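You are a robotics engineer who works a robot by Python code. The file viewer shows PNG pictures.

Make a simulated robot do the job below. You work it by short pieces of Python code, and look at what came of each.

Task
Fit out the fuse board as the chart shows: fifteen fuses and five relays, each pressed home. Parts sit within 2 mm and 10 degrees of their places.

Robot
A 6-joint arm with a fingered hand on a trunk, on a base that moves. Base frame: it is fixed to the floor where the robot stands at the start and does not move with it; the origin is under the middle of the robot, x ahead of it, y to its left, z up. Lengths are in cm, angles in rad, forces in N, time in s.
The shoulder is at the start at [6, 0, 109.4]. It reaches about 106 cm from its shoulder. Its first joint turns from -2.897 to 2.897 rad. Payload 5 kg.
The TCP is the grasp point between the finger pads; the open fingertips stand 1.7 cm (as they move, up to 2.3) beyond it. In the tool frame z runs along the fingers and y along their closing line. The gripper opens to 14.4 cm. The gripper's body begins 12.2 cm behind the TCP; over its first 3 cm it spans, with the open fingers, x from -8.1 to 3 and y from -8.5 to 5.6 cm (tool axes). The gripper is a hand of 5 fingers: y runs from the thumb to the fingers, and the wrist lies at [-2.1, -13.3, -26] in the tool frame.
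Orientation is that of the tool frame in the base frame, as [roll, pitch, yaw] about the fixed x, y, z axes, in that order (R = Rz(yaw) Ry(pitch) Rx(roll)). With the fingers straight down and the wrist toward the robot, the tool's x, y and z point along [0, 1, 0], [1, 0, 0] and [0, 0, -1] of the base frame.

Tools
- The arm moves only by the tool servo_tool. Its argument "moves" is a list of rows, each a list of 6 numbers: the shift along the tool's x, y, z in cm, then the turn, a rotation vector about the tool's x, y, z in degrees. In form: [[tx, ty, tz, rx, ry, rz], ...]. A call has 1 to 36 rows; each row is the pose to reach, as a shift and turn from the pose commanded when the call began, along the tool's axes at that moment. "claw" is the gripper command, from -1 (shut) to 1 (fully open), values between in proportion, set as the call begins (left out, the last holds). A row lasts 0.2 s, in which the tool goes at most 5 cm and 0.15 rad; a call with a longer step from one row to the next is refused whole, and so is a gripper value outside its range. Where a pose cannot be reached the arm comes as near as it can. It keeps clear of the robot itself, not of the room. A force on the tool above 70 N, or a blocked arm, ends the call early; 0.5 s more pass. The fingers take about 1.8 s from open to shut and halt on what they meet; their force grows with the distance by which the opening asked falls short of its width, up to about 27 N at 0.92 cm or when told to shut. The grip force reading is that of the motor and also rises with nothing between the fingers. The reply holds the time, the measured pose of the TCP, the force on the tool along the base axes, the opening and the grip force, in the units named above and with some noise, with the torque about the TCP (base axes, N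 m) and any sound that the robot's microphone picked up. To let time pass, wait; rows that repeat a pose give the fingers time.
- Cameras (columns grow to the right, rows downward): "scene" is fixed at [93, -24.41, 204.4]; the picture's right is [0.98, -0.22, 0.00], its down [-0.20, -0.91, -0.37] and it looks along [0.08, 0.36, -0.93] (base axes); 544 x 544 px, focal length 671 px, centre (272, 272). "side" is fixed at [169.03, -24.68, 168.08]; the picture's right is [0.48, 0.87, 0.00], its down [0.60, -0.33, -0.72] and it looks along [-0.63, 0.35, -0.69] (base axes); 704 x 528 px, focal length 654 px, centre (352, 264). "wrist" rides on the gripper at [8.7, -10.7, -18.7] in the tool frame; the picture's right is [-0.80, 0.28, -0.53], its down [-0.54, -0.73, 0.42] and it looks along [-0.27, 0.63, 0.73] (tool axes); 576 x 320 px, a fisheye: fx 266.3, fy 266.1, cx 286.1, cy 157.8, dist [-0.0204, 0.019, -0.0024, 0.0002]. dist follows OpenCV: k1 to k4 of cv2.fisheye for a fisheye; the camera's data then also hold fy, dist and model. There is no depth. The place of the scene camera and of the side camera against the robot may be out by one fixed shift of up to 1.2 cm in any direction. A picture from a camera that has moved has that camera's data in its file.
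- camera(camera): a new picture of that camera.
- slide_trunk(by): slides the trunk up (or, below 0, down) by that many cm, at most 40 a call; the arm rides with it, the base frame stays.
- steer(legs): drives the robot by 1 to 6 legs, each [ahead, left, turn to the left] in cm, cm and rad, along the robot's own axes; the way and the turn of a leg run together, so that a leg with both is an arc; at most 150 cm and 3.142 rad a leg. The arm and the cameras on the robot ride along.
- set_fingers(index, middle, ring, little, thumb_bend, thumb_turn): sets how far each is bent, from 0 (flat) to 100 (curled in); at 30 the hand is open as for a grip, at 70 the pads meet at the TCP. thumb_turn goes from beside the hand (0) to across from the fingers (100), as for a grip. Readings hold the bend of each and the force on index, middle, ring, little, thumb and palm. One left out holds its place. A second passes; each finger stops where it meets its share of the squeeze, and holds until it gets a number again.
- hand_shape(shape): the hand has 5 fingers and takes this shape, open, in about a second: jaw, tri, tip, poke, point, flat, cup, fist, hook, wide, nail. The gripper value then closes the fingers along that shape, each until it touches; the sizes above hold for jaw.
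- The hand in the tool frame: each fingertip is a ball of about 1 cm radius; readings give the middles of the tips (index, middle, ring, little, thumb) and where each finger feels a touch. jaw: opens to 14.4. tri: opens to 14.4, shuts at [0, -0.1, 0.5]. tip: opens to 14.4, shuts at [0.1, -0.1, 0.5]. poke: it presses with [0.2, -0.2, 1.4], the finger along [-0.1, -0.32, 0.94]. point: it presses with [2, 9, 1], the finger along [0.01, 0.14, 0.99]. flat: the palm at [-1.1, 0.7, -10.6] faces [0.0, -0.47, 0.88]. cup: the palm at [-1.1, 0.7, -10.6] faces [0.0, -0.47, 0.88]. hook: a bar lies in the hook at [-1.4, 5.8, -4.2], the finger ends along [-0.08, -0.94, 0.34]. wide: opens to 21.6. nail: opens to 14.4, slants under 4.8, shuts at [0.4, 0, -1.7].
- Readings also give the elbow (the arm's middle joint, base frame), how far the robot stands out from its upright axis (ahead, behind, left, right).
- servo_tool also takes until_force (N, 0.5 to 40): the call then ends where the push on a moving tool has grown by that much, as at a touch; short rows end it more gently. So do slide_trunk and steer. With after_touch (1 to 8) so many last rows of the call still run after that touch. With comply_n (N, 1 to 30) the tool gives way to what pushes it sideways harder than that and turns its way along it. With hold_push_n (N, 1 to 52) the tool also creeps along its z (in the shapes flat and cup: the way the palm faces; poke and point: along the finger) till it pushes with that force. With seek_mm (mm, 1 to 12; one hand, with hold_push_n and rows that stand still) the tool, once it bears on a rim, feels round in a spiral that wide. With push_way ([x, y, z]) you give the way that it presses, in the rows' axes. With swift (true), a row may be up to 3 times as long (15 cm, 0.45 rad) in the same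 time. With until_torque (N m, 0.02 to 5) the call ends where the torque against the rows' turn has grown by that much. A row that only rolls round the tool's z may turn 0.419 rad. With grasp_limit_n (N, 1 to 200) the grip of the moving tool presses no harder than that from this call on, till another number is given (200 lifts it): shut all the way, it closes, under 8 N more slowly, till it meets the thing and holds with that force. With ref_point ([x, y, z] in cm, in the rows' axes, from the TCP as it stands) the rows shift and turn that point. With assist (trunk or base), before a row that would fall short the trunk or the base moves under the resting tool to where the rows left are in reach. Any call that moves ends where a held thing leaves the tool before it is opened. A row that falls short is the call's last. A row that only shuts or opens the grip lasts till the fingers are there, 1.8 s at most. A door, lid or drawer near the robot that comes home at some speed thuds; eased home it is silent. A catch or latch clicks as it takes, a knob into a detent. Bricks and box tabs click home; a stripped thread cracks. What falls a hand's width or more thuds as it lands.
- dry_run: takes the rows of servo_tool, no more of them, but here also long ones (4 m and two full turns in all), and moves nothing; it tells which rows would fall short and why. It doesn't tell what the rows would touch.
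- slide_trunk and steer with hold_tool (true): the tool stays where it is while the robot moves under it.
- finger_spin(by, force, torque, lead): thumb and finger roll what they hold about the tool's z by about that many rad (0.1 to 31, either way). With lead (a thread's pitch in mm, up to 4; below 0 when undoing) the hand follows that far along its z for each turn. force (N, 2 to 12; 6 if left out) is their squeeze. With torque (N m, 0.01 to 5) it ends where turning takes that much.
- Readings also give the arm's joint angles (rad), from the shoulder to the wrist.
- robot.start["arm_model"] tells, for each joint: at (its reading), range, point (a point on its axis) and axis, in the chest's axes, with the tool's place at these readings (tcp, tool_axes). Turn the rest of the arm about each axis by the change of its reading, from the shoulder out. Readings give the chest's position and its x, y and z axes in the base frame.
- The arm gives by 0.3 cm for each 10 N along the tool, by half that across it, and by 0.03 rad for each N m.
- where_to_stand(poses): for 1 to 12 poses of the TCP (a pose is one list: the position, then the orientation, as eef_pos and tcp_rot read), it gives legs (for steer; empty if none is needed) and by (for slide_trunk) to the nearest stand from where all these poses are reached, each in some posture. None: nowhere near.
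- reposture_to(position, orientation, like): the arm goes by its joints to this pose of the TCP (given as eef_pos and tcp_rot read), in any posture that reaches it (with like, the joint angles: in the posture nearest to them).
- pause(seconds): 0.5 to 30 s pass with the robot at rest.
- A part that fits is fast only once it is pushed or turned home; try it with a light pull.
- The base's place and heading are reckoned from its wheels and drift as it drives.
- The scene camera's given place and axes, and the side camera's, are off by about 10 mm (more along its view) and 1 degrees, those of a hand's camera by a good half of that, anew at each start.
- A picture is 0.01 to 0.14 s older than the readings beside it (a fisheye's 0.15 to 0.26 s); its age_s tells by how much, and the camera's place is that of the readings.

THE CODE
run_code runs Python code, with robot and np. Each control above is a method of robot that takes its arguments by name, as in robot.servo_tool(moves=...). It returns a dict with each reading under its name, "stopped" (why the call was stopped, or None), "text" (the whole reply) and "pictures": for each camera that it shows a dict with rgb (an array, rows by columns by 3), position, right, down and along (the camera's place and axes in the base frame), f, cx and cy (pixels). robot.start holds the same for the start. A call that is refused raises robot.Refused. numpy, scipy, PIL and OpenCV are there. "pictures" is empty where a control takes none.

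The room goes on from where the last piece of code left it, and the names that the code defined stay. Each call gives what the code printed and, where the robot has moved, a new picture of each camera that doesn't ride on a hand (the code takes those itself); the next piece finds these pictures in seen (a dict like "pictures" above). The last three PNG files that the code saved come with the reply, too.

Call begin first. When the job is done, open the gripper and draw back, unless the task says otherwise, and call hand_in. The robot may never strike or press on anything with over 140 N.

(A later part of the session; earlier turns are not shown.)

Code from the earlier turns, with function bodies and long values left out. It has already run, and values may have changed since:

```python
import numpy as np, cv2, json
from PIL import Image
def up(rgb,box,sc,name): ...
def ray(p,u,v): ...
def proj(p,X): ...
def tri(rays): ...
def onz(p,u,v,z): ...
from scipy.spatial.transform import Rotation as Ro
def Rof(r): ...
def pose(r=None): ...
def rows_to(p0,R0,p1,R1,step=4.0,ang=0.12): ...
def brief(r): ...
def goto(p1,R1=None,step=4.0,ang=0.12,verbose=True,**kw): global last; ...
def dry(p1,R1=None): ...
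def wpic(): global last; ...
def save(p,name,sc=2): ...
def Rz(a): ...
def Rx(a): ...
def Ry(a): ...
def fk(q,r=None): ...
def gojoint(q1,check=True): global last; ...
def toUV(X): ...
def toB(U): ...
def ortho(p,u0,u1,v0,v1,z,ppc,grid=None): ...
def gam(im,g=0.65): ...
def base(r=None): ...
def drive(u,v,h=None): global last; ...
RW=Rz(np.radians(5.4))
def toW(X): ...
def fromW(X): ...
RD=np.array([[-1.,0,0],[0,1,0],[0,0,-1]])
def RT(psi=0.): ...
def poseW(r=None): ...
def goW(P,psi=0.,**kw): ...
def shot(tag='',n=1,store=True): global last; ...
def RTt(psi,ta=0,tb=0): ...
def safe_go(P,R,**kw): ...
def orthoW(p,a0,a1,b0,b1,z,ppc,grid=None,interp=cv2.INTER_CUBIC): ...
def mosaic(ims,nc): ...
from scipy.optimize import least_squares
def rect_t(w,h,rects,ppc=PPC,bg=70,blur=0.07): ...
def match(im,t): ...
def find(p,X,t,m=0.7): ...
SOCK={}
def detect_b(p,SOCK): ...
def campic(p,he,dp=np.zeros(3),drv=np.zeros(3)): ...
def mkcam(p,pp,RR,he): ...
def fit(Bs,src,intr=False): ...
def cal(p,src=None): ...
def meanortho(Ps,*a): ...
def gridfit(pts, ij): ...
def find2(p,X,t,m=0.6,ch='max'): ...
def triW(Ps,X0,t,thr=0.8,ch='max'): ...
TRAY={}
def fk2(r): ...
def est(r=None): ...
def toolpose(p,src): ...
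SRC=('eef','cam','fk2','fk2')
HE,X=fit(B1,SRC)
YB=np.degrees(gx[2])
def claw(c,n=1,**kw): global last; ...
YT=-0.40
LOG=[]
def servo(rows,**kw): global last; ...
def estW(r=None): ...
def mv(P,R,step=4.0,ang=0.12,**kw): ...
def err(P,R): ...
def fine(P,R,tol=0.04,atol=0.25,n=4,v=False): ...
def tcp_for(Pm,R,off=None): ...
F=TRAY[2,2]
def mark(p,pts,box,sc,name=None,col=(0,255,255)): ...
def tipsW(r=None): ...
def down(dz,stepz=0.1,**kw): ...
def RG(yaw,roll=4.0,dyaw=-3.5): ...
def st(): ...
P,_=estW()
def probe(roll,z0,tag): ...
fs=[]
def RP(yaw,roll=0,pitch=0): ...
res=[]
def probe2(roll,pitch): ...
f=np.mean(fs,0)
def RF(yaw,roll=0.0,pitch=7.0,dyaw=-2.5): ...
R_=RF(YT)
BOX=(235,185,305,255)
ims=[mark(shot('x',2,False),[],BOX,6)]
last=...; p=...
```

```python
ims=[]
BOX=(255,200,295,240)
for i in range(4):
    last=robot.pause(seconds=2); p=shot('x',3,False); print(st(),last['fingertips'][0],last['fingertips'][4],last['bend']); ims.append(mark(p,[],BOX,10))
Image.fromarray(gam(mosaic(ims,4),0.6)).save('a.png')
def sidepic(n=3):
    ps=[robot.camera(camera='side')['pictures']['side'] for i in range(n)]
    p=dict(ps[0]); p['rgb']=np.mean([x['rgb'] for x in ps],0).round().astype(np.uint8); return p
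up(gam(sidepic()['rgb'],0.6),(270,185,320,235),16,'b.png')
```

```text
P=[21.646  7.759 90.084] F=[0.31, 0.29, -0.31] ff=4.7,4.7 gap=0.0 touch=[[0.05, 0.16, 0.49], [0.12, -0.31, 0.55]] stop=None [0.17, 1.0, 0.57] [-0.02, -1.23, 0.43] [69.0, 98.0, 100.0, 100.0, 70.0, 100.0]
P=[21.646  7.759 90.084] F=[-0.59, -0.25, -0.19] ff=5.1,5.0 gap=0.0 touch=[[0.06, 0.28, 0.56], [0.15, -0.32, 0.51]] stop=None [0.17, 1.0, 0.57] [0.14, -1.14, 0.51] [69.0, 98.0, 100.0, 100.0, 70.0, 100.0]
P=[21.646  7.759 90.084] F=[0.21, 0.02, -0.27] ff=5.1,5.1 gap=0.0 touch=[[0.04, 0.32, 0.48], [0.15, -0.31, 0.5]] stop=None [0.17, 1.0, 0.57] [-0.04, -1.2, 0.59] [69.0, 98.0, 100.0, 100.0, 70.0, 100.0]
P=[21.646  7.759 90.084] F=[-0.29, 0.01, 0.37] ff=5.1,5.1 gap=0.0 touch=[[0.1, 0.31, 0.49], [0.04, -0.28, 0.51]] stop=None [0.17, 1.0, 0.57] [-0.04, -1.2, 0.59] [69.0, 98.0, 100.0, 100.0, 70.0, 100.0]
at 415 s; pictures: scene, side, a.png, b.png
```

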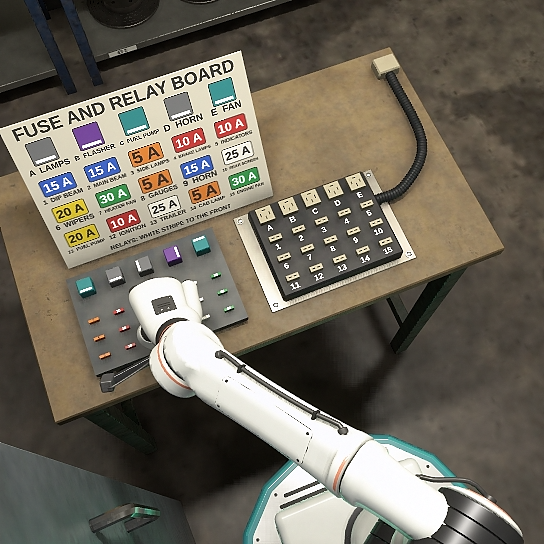

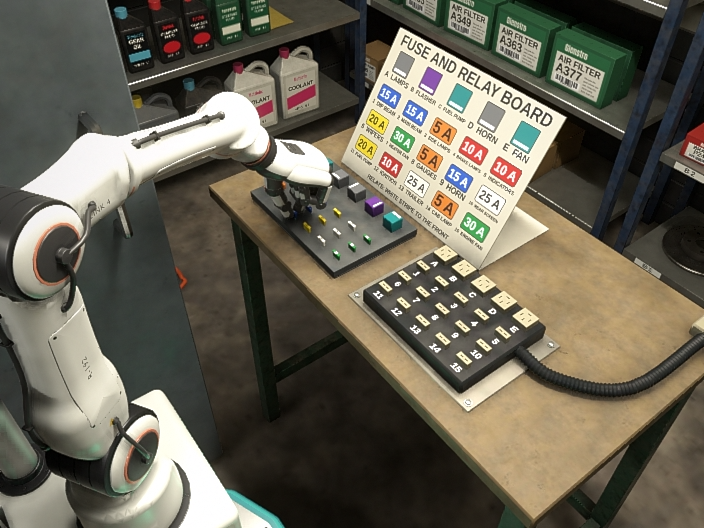

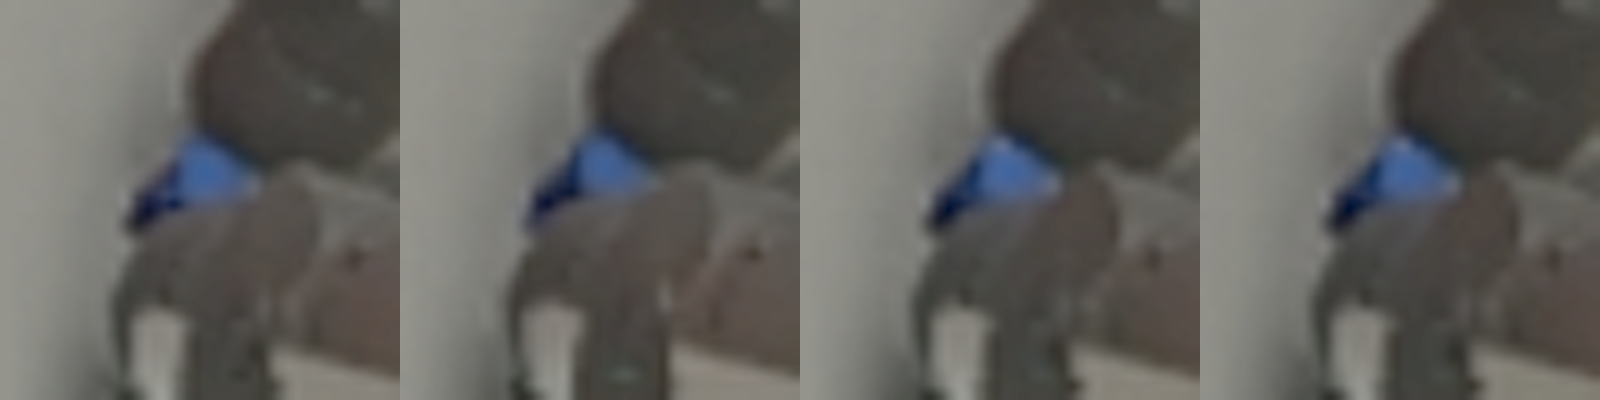

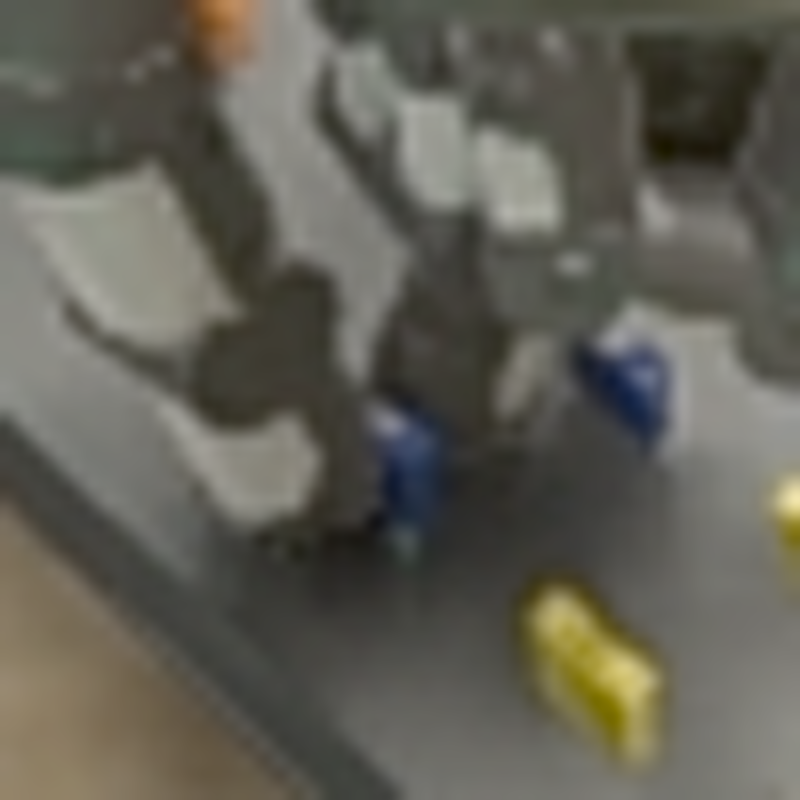

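```python
ims=[];ims2=[]
for dz in [0.25,0.25,0.3]:
    down(-dz,0.1); p=shot('x',3,False); print(st(),last['fingertips'][0],last['fingertips'][4]); ims.append(mark(p,[],BOX,10))
    ims2.append(mark(sidepic(),[],(275,190,315,230),10))
Image.fromarray(gam(mosaic(ims+ims2,3),0.6)).save('a.png')
```

```text
P=[21.658  7.771 90.345] F=[0.41, 0.55, -0.04] ff=5.2,5.1 gap=0.0 touch=[[0.14, 0.28, 0.49], [0.04, -0.31, 0.56]] stop=None [0.17, 1.0, 0.57] [-0.04, -1.2, 0.59]
P=[21.672  7.679 90.609] F=[-0.1, 0.05, -0.39] ff=5.1,5.2 gap=0.0 touch=[[0.08, 0.26, 0.55], [0.13, -0.3, 0.49]] stop=None [0.17, 1.0, 0.57] [-0.04, -1.2, 0.59]
P=[21.658  7.719 90.918] F=[0.37, -0.07, -0.23] ff=5.1,5.2 gap=0.0 touch=[[0.08, 0.24, 0.59], [0.11, -0.27, 0.51]] stop=None [0.17, 1.0, 0.57] [-0.04, -1.2, 0.59]
at 419 s; pictures: scene, side, a.png
```

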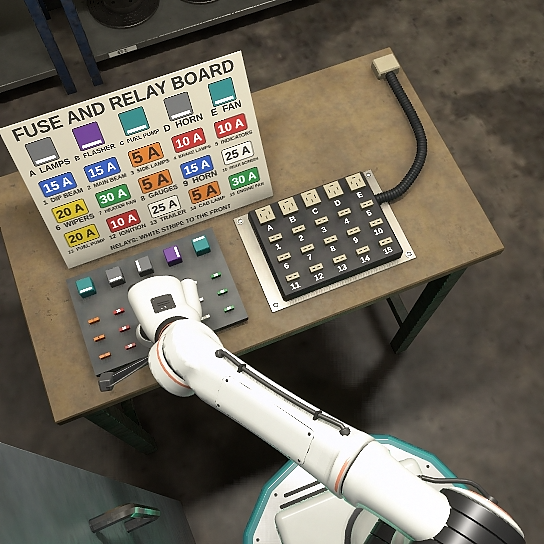

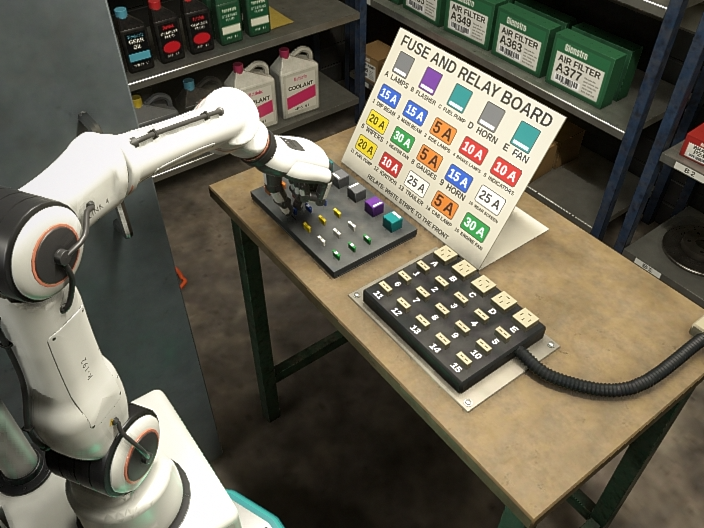

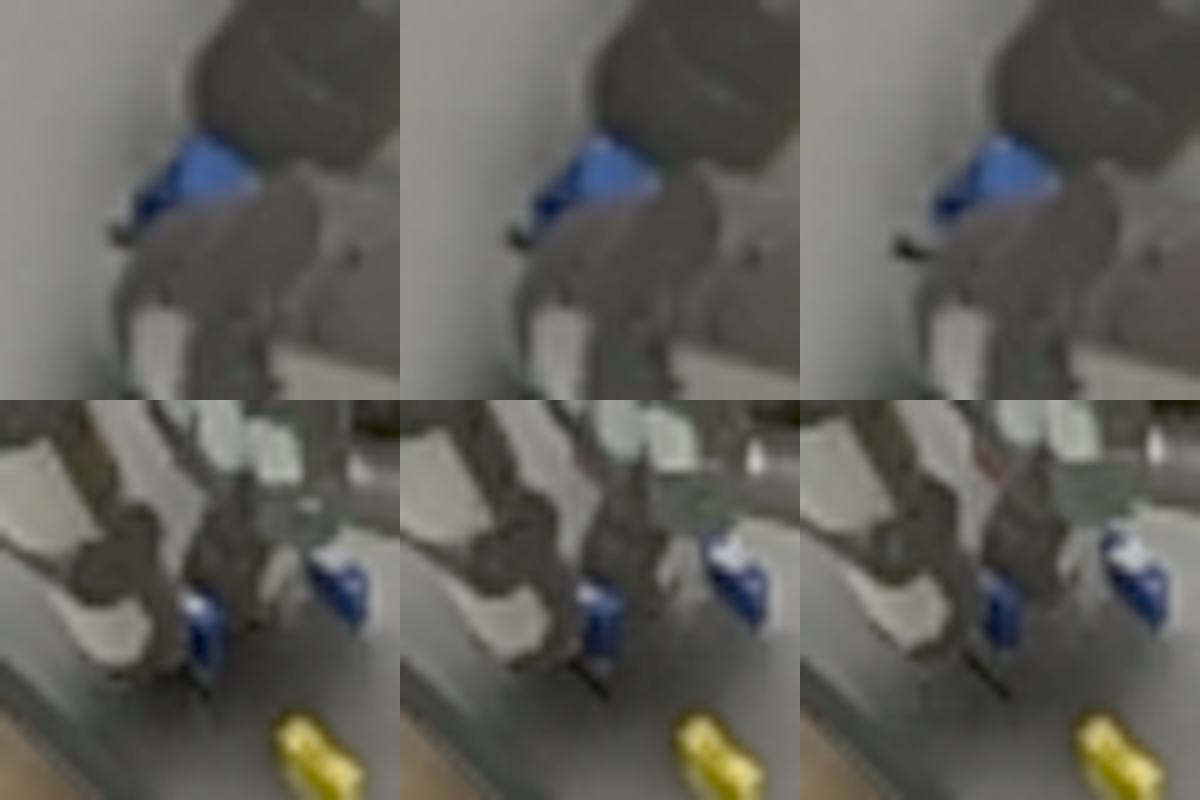

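```python
# fuse frame: origin at top centre, axes as W when standing
def inhand(Pw,yaw,r=None):
    p,R=est(r); return R.T@(fromW(Pw)-p), R.T@RW@Rz(np.radians(yaw))
gr=[l for l in LOG if l['finger forces'][0]>6][-1]; print(estW(gr))
FH=inhand([F[0],F[1],89.17],YT,gr); print(FH[0])
def box_edges(x0,x1,y0,y1,z0,z1):
    c=np.array([[x,y,z] for x in (x0,x1) for y in (y0,y1) for z in (z0,z1)])
    return [(c[i],c[j]) for i in range(8) for j in range(i+1,8) if bin(i^j).count('1')==1]
FUSE=box_edges(-.95,.95,-.275,.275,-1.2,0)+box_edges(-.72,-.2,0,0,-1.85,-1.2)+box_edges(.2,.72,0,0,-1.85,-1.2)
def overlay(p,edges,o,Rm,box,sc,g=0.6,col=(255,255,0),im=None):
    x0,y0,x1,y1=box
    if im is None: im=gam(cv2.resize(p['rgb'][y0:y1,x0:x1],None,fx=sc,fy=sc,interpolation=cv2.INTER_CUBIC),g)
    for a,b in edges:
        q=(proj(p,np.array([o+Rm@a,o+Rm@b]))-[x0,y0]+.5)*sc-.5
        cv2.line(im,tuple(np.round(q[0]*16).astype(int)),tuple(np.round(q[1]*16).astype(int)),col,1,cv2.LINE_AA,4)
    return im
def held(p,H,edges,box=(255,198,300,243),sc=12):
    pp,RR=toolpose(p,SRC); a=overlay(p,[],0,0,box,sc); b=overlay(p,edges,pp+RR@H[0],RR@H[1],box,sc); return np.hstack([a,b])
def tcp_part(H,Pw,yaw):
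    R=RW@Rz(np.radians(yaw))@H[1].T
    return np.array(Pw)-RW.T@R@H[0],R
down(-3,0.4); print(st())
P,_=estW(); mv([P[0],P[1],95.5],est()[1],step=0.8); print(st())
Pt,Rt=tcp_part(FH,SOCK[1]+[0,0,1.85+2.5],YB)
mv(Pt+[0,0,0.3],Rt,step=1.5); print(st())
p=cal(shot('x',3,False)); print(st())
Image.fromarray(held(p,FH,FUSE)).save('a.png')
mark(p,list(SOCK.values()),(200,150,360,310),6,'b.png');
```

```text
(array([21.646,  7.758, 89.688]), array([-0.09 ,  7.059, -2.949]))
[ 0.033 -0.078  0.527]
P=[21.581  7.785 93.983] F=[0.1, 0.2, 0.8] ff=4.1,4.2 gap=0.0 touch=[[0.22, 0.3, 0.58], [0.09, -0.25, 0.55]] stop=None
P=[21.571  7.678 95.462] F=[1.5, -0.1, 0.6] ff=4.2,4.2 gap=0.0 touch=[[0.23, 0.26, 0.66], [0.11, -0.2, 0.47]] stop=None
P=[48.508 17.057 95.772] F=[-0.3, -0.6, 1.0] ff=4.6,4.6 gap=0.0 touch=[[0.04, 0.31, 0.58], [0.11, -0.37, 0.58]] stop=None
P=[48.488 17.027 95.757] F=[-0.17, 0.12, -0.39] ff=4.5,4.6 gap=0.0 touch=[[0.07, 0.21, 0.63], [0.12, -0.36, 0.61]] stop=None
at 428 s; pictures: scene, side, a.png, b.png
```

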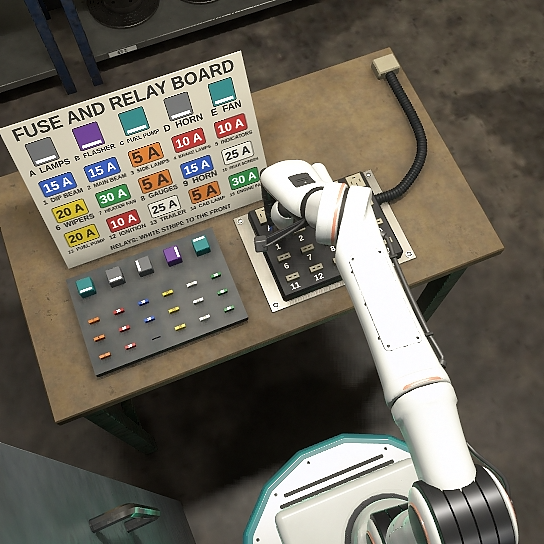

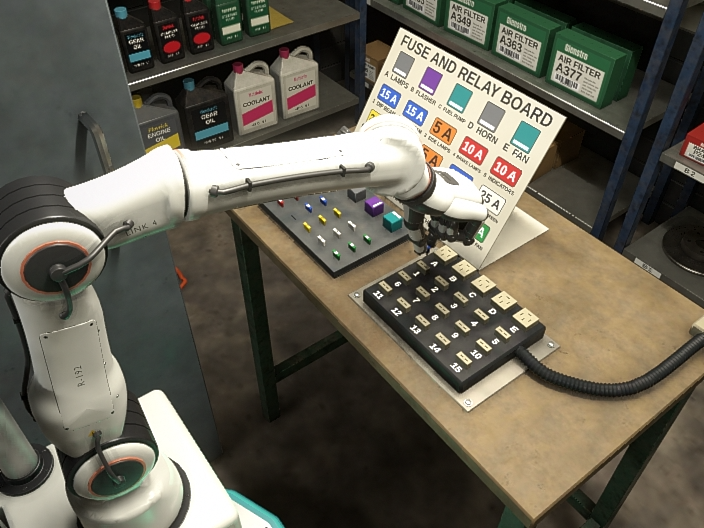

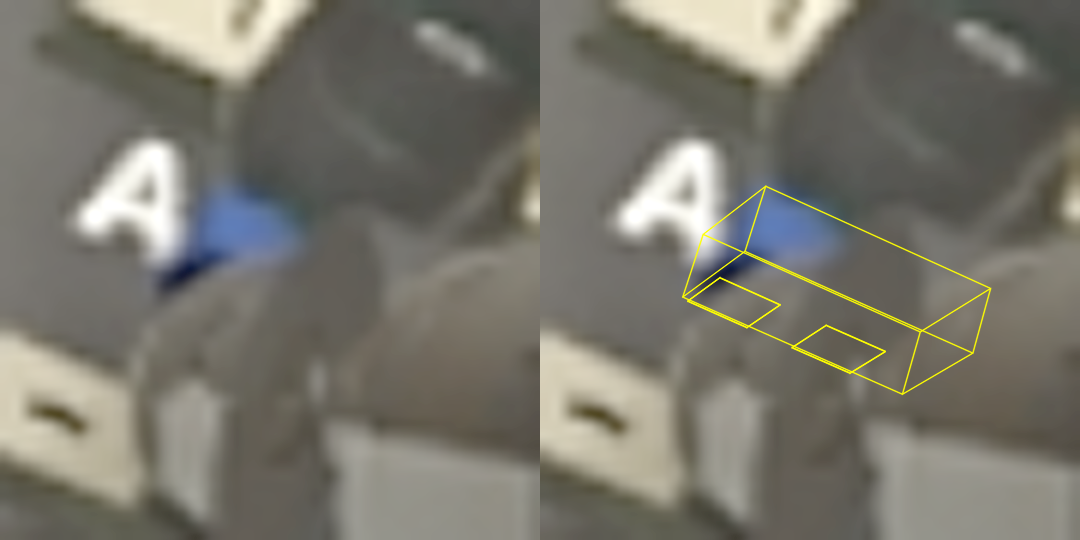

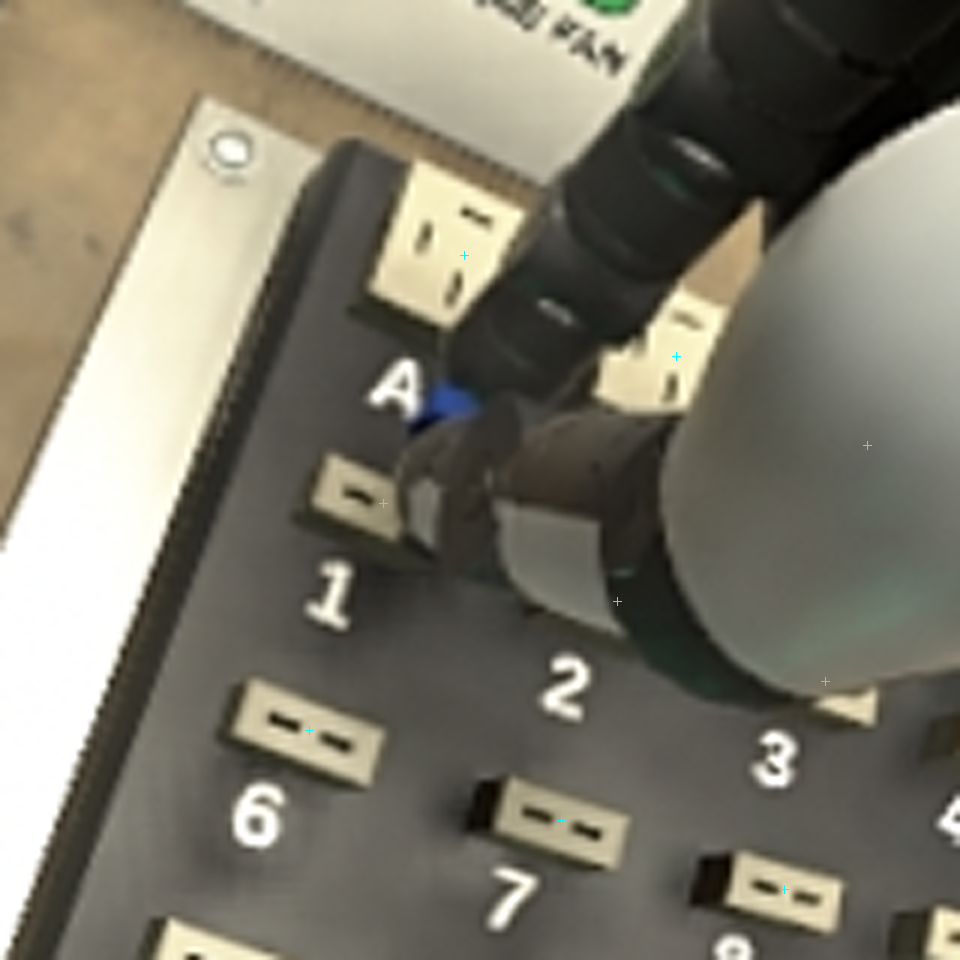

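```python
def partW(H,r=None):
    p,R=est(r); return toW(p+R@H[0]), np.degrees(Ro.from_matrix(RW.T@R@H[1]).as_rotvec())
Pt,Rt=tcp_part(FH,SOCK[1]+[0,0,1.85+0.5],YB)
mv(Pt+[0,0,0.3],Rt,step=0.7); print(fine(Pt,Rt,tol=0.03)); print(st())
def pnp(p):
    # camera pose correction from the visible sockets
    obs=detect_b(p,{k:v for k,v in SOCK.items() if k not in FILLED}); ks=list(obs)
    if len(ks)<3: return None,len(ks)
    X=fromW(np.array([SOCK[k] for k in ks])); U=np.array([obs[k] for k in ks])
    pp,RR=toolpose(p,SRC)
    def f(x): return np.r_[((proj(mkcam(p,pp+RW@x[:3],Ro.from_rotvec(x[3:]).as_matrix()@RR,HE),X)-U)/0.15).ravel(),x[:3]/0.06,x[3:]/0.002]
    r=least_squares(f,np.zeros(6),loss='soft_l1')
    return toW(pp+RW@r.x[:3])-toW(est(p['r'])[0]),len(ks)
FILLED=set()
p=cal(shot('x',2,False)); print('pnp',pnp(p), partW(FH))
sp=sidepic(); up(gam(sp['rgb'],0.6),(395,240,445,290),16,'b.png')
down(0.9,0.05,until_force=2); print(st()); print(partW(FH)[0]-SOCK[1])
p=cal(shot('x',2,False)); print(st())
Image.fromarray(held(p,FH,FUSE)).save('a.png')
sp=sidepic(); up(gam(sp['rgb'],0.6),(395,240,445,290),16,'c.png')
```

```text
(array([-0.026, -0.027,  0.048]), array([-0.172,  0.408,  0.098]))
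P=[48.615 16.959 93.451] F=[0.2, 0.4, 0.3] ff=4.5,4.6 gap=0.0 touch=[[0.03, 0.29, 0.54], [0.06, -0.27, 0.61]] stop=None
pnp (array([-0.04 ,  0.066, -0.096]), 6) (array([48.526, 16.882, 92.929]), array([ 0.15 , -0.458, -0.32 ]))
P=[48.635 17.038 93.025] F=[-0.9, -0.2, 1.1] ff=5.0,5.0 gap=0.0 touch=[[0.09, 0.25, 0.55], [-0.01, -0.24, 0.56]] stop=stopped in row 11: the force on the tool changed by as much as was asked; the commanded pose now lies on the row's line, as far along as the tool got
[0.049 0.107 1.875]
P=[48.638 17.041 93.025] F=[-0.13, -0.16, 1.49] ff=4.8,4.8 gap=0.0 touch=[[0.15, 0.19, 0.67], [-0.02, -0.29, 0.55]] stop=None
at 435 s; pictures: scene, side, b.png, a.png, c.png
```

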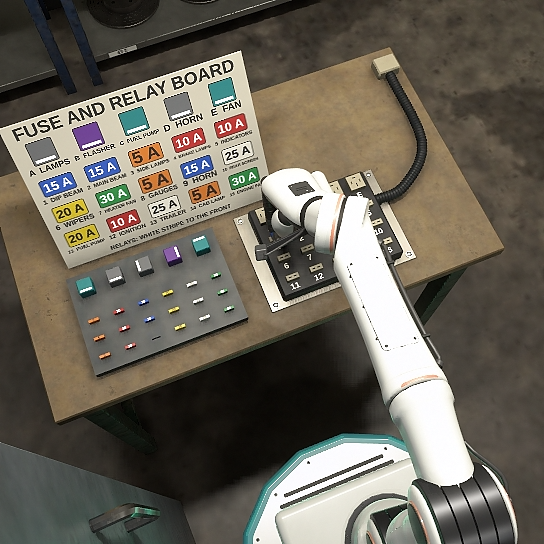

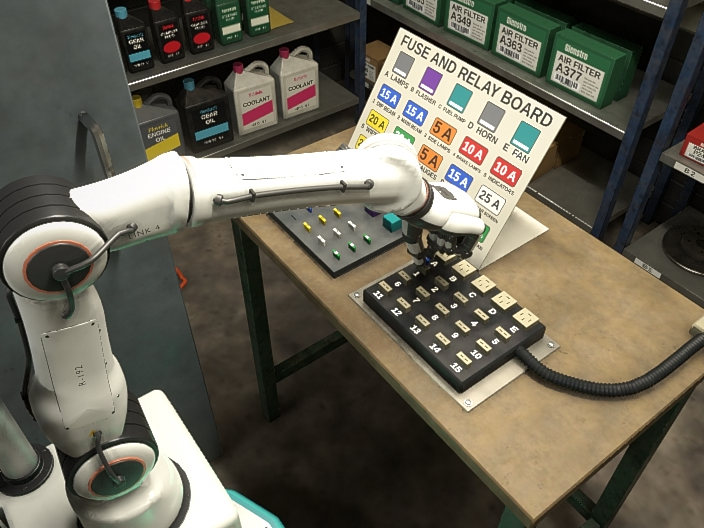

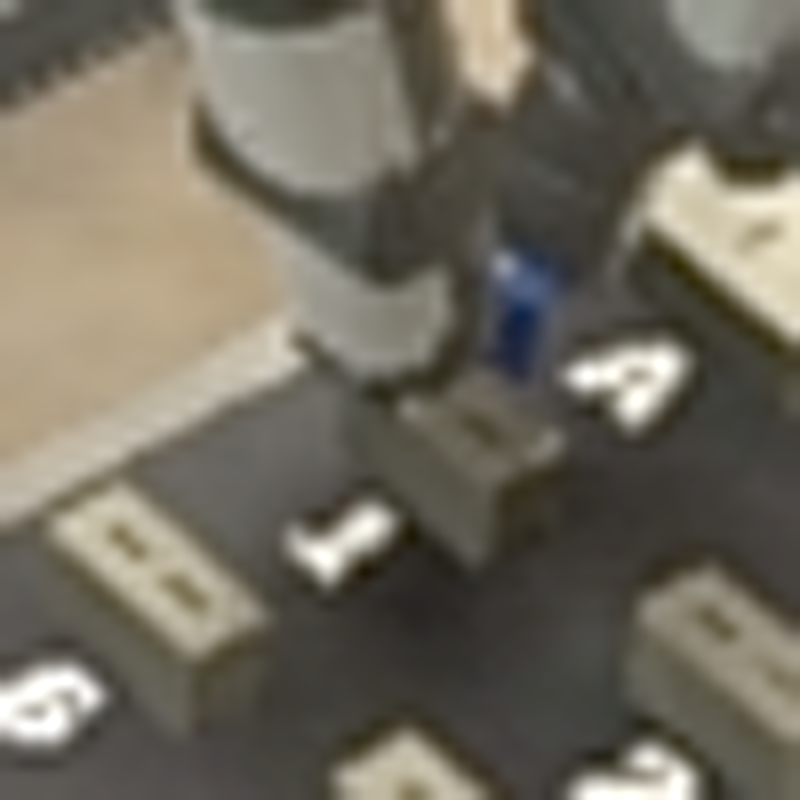

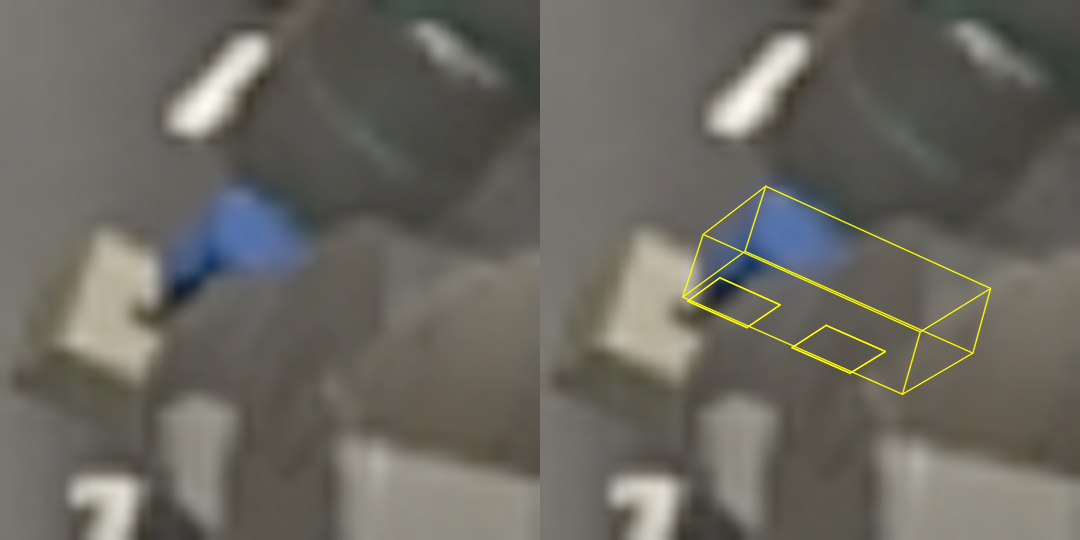

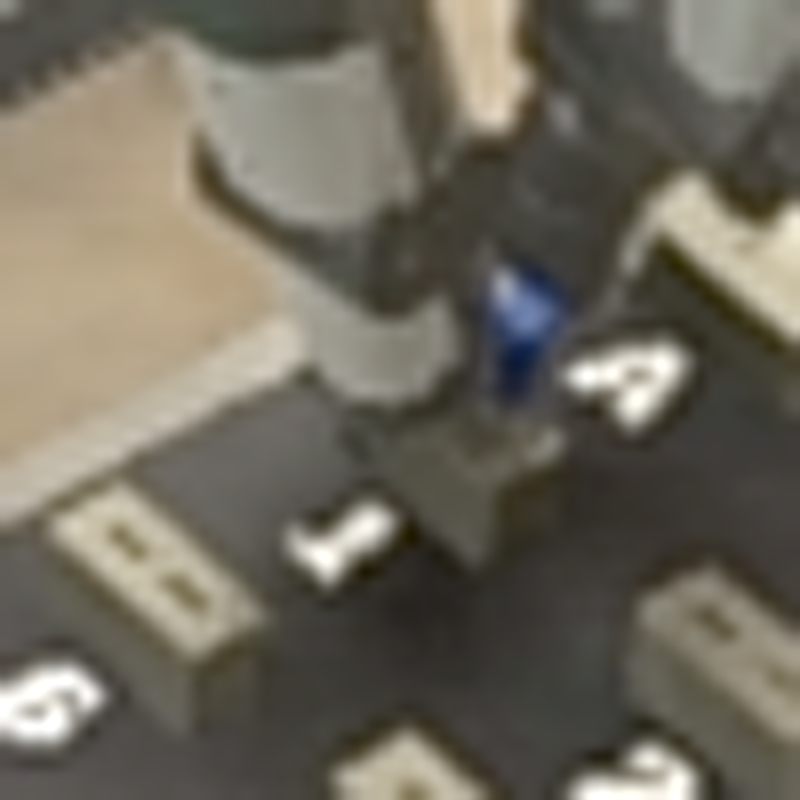

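```python
def shift(d,n=1,hold=1,**kw):
    _,R=est(); dd=R.T@RW@np.array(d,float)
    return servo([np.r_[dd*i/n,0,0,0] for i in range(1,n+1)]+[np.r_[dd,0,0,0]]*hold,**kw)
shift([0,0,0.25],2); print(st(), partW(FH)[0]-SOCK[1])
e=partW(FH)[0]-SOCK[1]
shift([-e[0],-e[1]-0.06,0],2); print(st(), partW(FH)[0]-SOCK[1])
down(0.7,0.04,until_force=2); print(st()); print(partW(FH)[0]-SOCK[1])
p=cal(shot('x',2,False)); print(st()); print('pnp',pnp(p),partW(FH)[0]-SOCK[1])
Image.fromarray(held(p,FH,FUSE)).save('a.png')
sp=sidepic(); up(gam(sp['rgb'],0.6),(395,240,445,290),16,'c.png')
```

```text
P=[48.569 17.    93.344] F=[0.8, 0.4, -0.9] ff=4.6,4.7 gap=0.0 touch=[[0.05, 0.2, 0.63], [-0.06, -0.31, 0.58]] stop=None [-0.016  0.071  2.195]
P=[48.606 16.887 93.33 ] F=[0.4, -0.6, -0.8] ff=4.7,4.8 gap=0.0 touch=[[0.11, 0.23, 0.64], [0.03, -0.25, 0.58]] stop=None [ 0.021 -0.044  2.181]
P=[48.679 16.854 93.12 ] F=[-0.3, 0.4, 0.8] ff=5.1,4.8 gap=0.0 touch=[[0.05, 0.19, 0.56], [0.06, -0.28, 0.51]] stop=stopped in row 10: the force on the tool changed by as much as was asked; the commanded pose now lies on the row's line, as far along as the tool got
[ 0.094 -0.077  1.97 ]
P=[48.679 16.856 93.122] F=[-0.11, 0.16, 0.4] ff=5.1,4.7 gap=0.0 touch=[[0.05, 0.25, 0.57], [0.02, -0.27, 0.55]] stop=None
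pnp (array([-0.021,  0.079, -0.138]), 6) [ 0.094 -0.074  1.973]
at 440 s; pictures: scene, side, a.png, c.png
```

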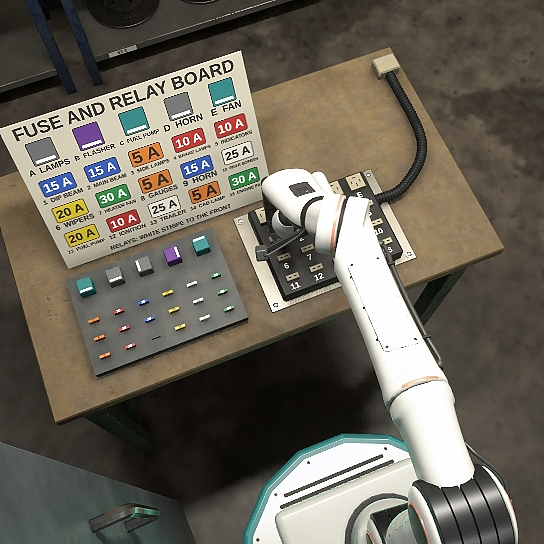

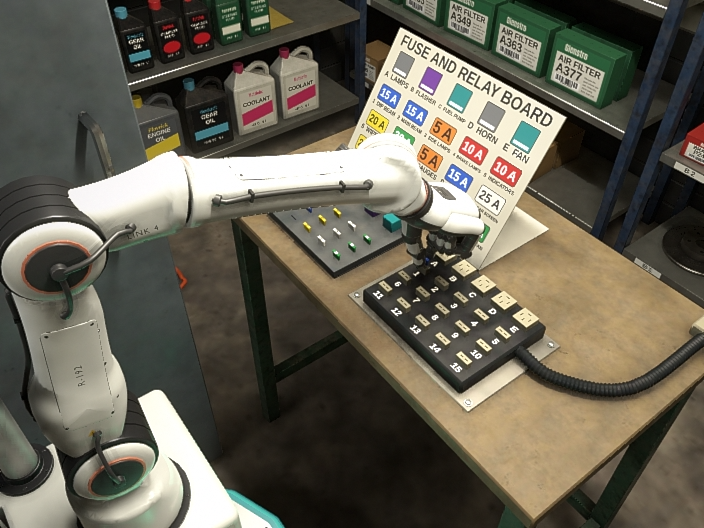

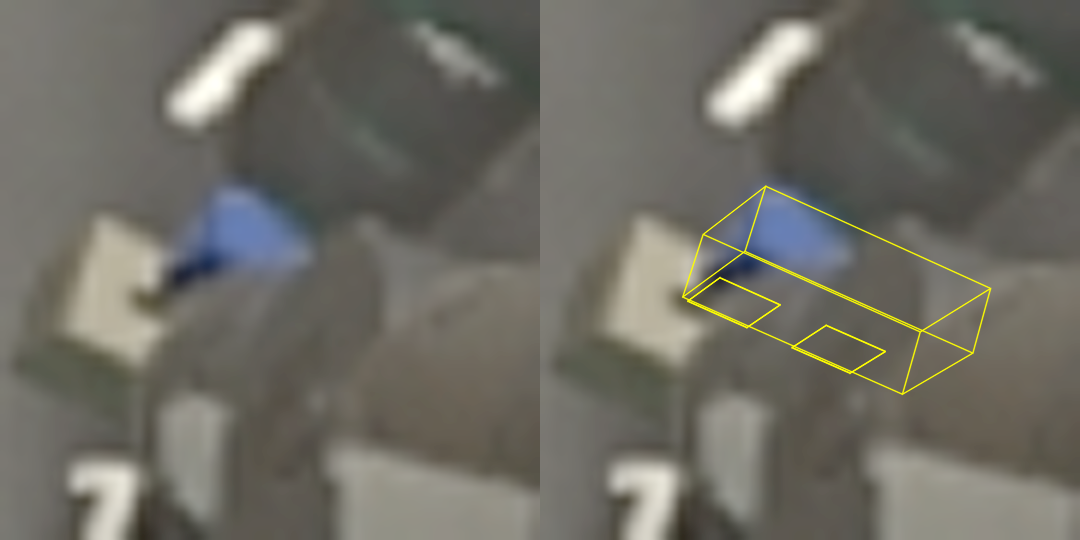

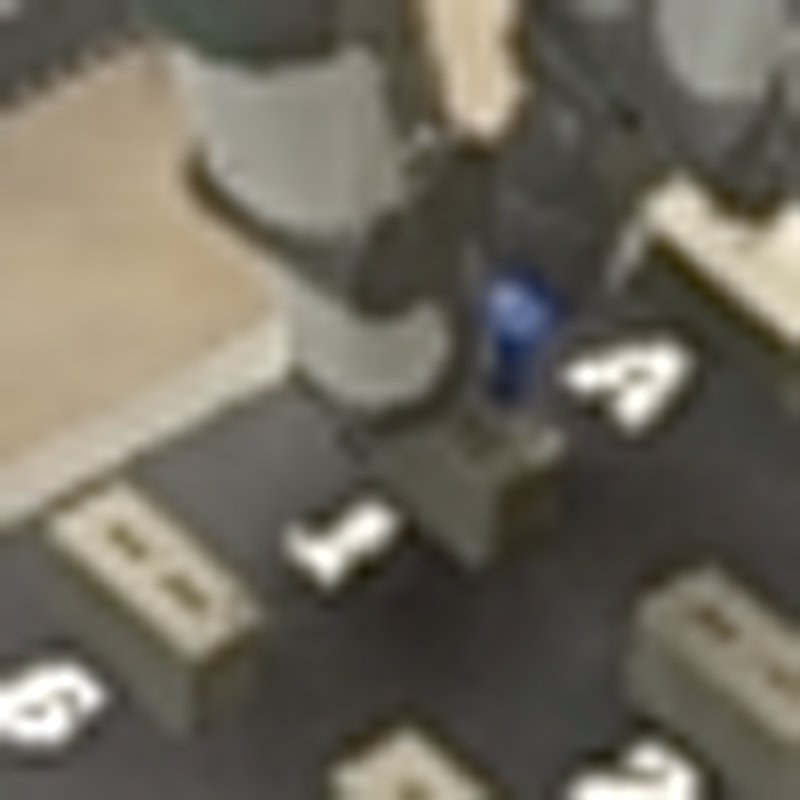

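```python
ims=[];ims2=[]
for i in range(4):
    down(0.1,0.05); p=cal(shot('x',2,False)); print(st(),partW(FH)[0]-SOCK[1])
    ims.append(held(p,FH,FUSE,sc=9)[:,405:]); ims2.append(gam(mark(sidepic(),[],(405,245,450,290),9),0.6))
Image.fromarray(mosaic(ims+ims2,4)).save('a.png')
```

```text
P=[48.633 16.795 92.975] F=[-0.52, 0.72, 1.62] ff=5.5,4.8 gap=0.0 touch=[[0.07, 0.18, 0.76], [-0.04, -0.31, 0.48]] stop=None [ 0.048 -0.136  1.825]
P=[48.516 16.821 92.89 ] F=[0.21, 0.97, 2.22] ff=5.8,4.8 gap=0.0 touch=[[0.06, 0.21, 0.62], [0.02, -0.28, 0.51]] stop=None [-0.07  -0.11   1.741]
P=[48.622 16.834 92.836] F=[-0.36, 0.93, 3.24] ff=6.0,5.0 gap=0.0 touch=[[0.22, 0.22, 0.53], [-0.05, -0.34, 0.51]] stop=None [ 0.037 -0.097  1.686]
P=[48.549 16.898 92.941] F=[-0.14, 0.32, 2.87] ff=5.7,5.1 gap=0.0 touch=[[0.16, 0.13, 0.57], [0.03, -0.36, 0.55]] stop=None [-0.037 -0.031  1.792]
at 444 s; pictures: scene, side, a.png
```

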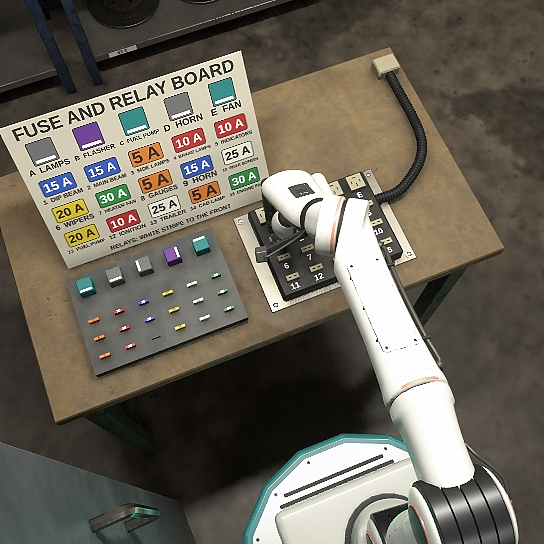

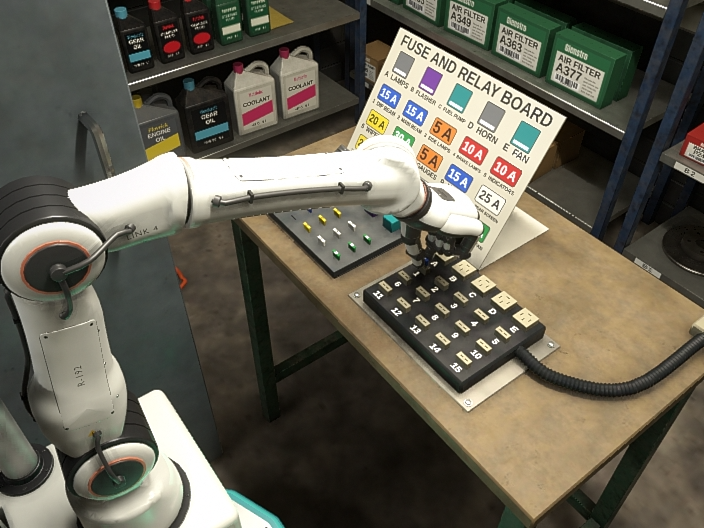

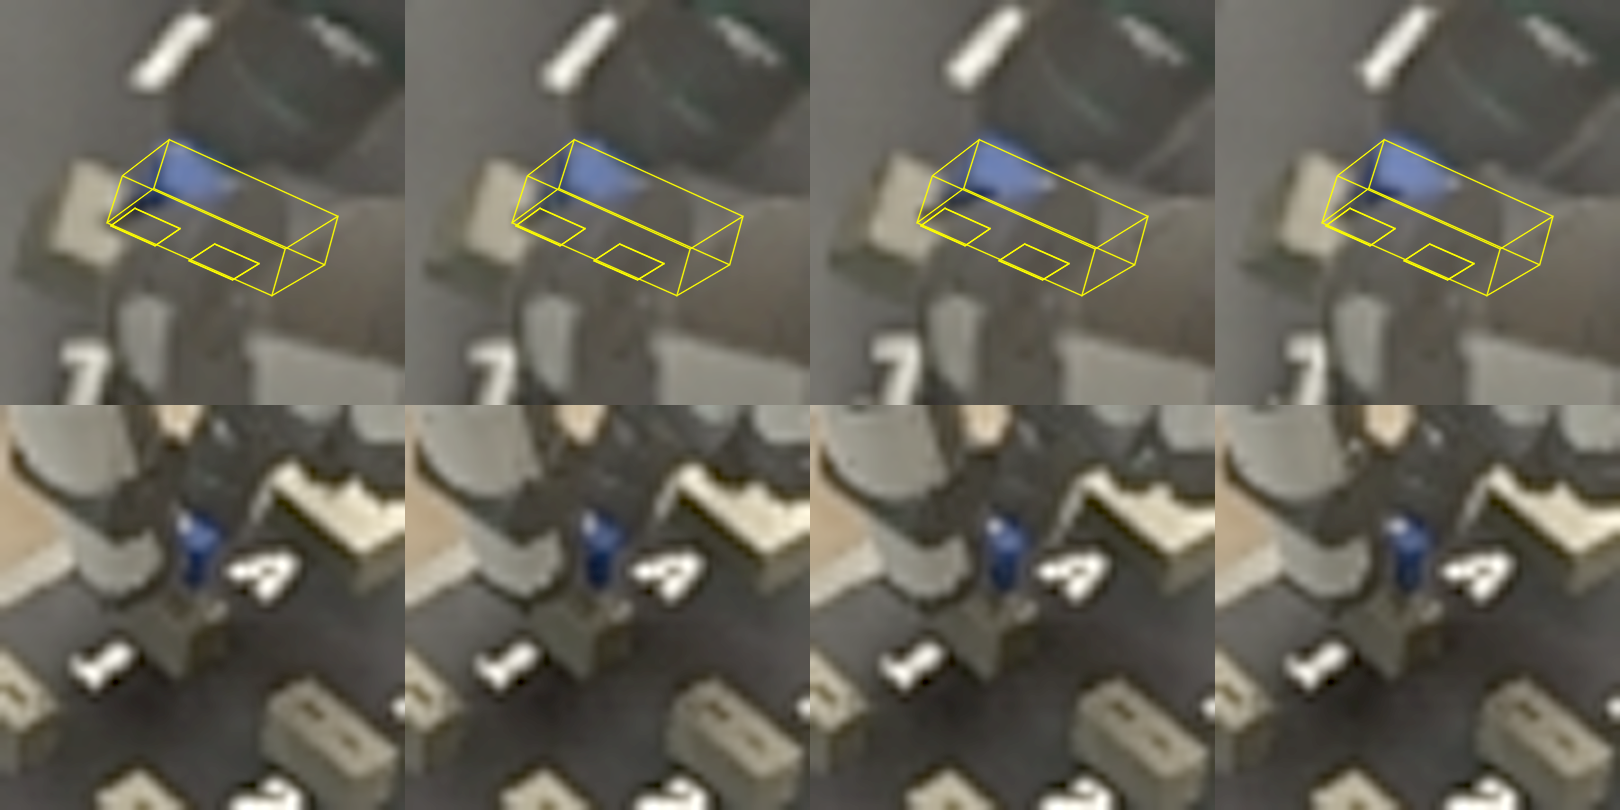

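```python
down(-1.0,0.2); print(st())
p=cal(shot('x',3,False)); Image.fromarray(held(p,FH,FUSE)).save('a.png'); print(st(),last['fingertips'][0],last['fingertips'][4])
down(-3,0.5)
R_=est()[1]
mv([66,2,110],R_,step=2); mv([70,-12,123],R_,step=2); print(st(),last['joint angles'])
last=robot.pause(seconds=0.5)
sp=sidepic(); save(sp,'b.png',1)
```

```text
P=[48.625 16.828 93.691] F=[-0.2, 0.0, -0.4] ff=4.8,4.8 gap=0.0 touch=[[0.06, 0.24, 0.62], [0.0, -0.35, 0.42]] stop=None
P=[48.625 16.828 93.689] F=[-0.13, -0.14, -0.32] ff=4.8,4.9 gap=0.0 touch=[[0.09, 0.21, 0.62], [0.0, -0.35, 0.52]] stop=None [0.14, 1.09, 0.6] [0.01, -1.22, 0.54]
P=[ 70.009 -11.992 122.85 ] F=[0.3, 0.0, -0.1] ff=4.6,4.7 gap=0.0 touch=[[0.08, 0.27, 0.54], [0.14, -0.29, 0.61]] stop=None [1.047, -0.229, 0.0, 1.311, -0.14, 2.147, -1.517]
at 455 s; pictures: scene, side, a.png, b.png
```

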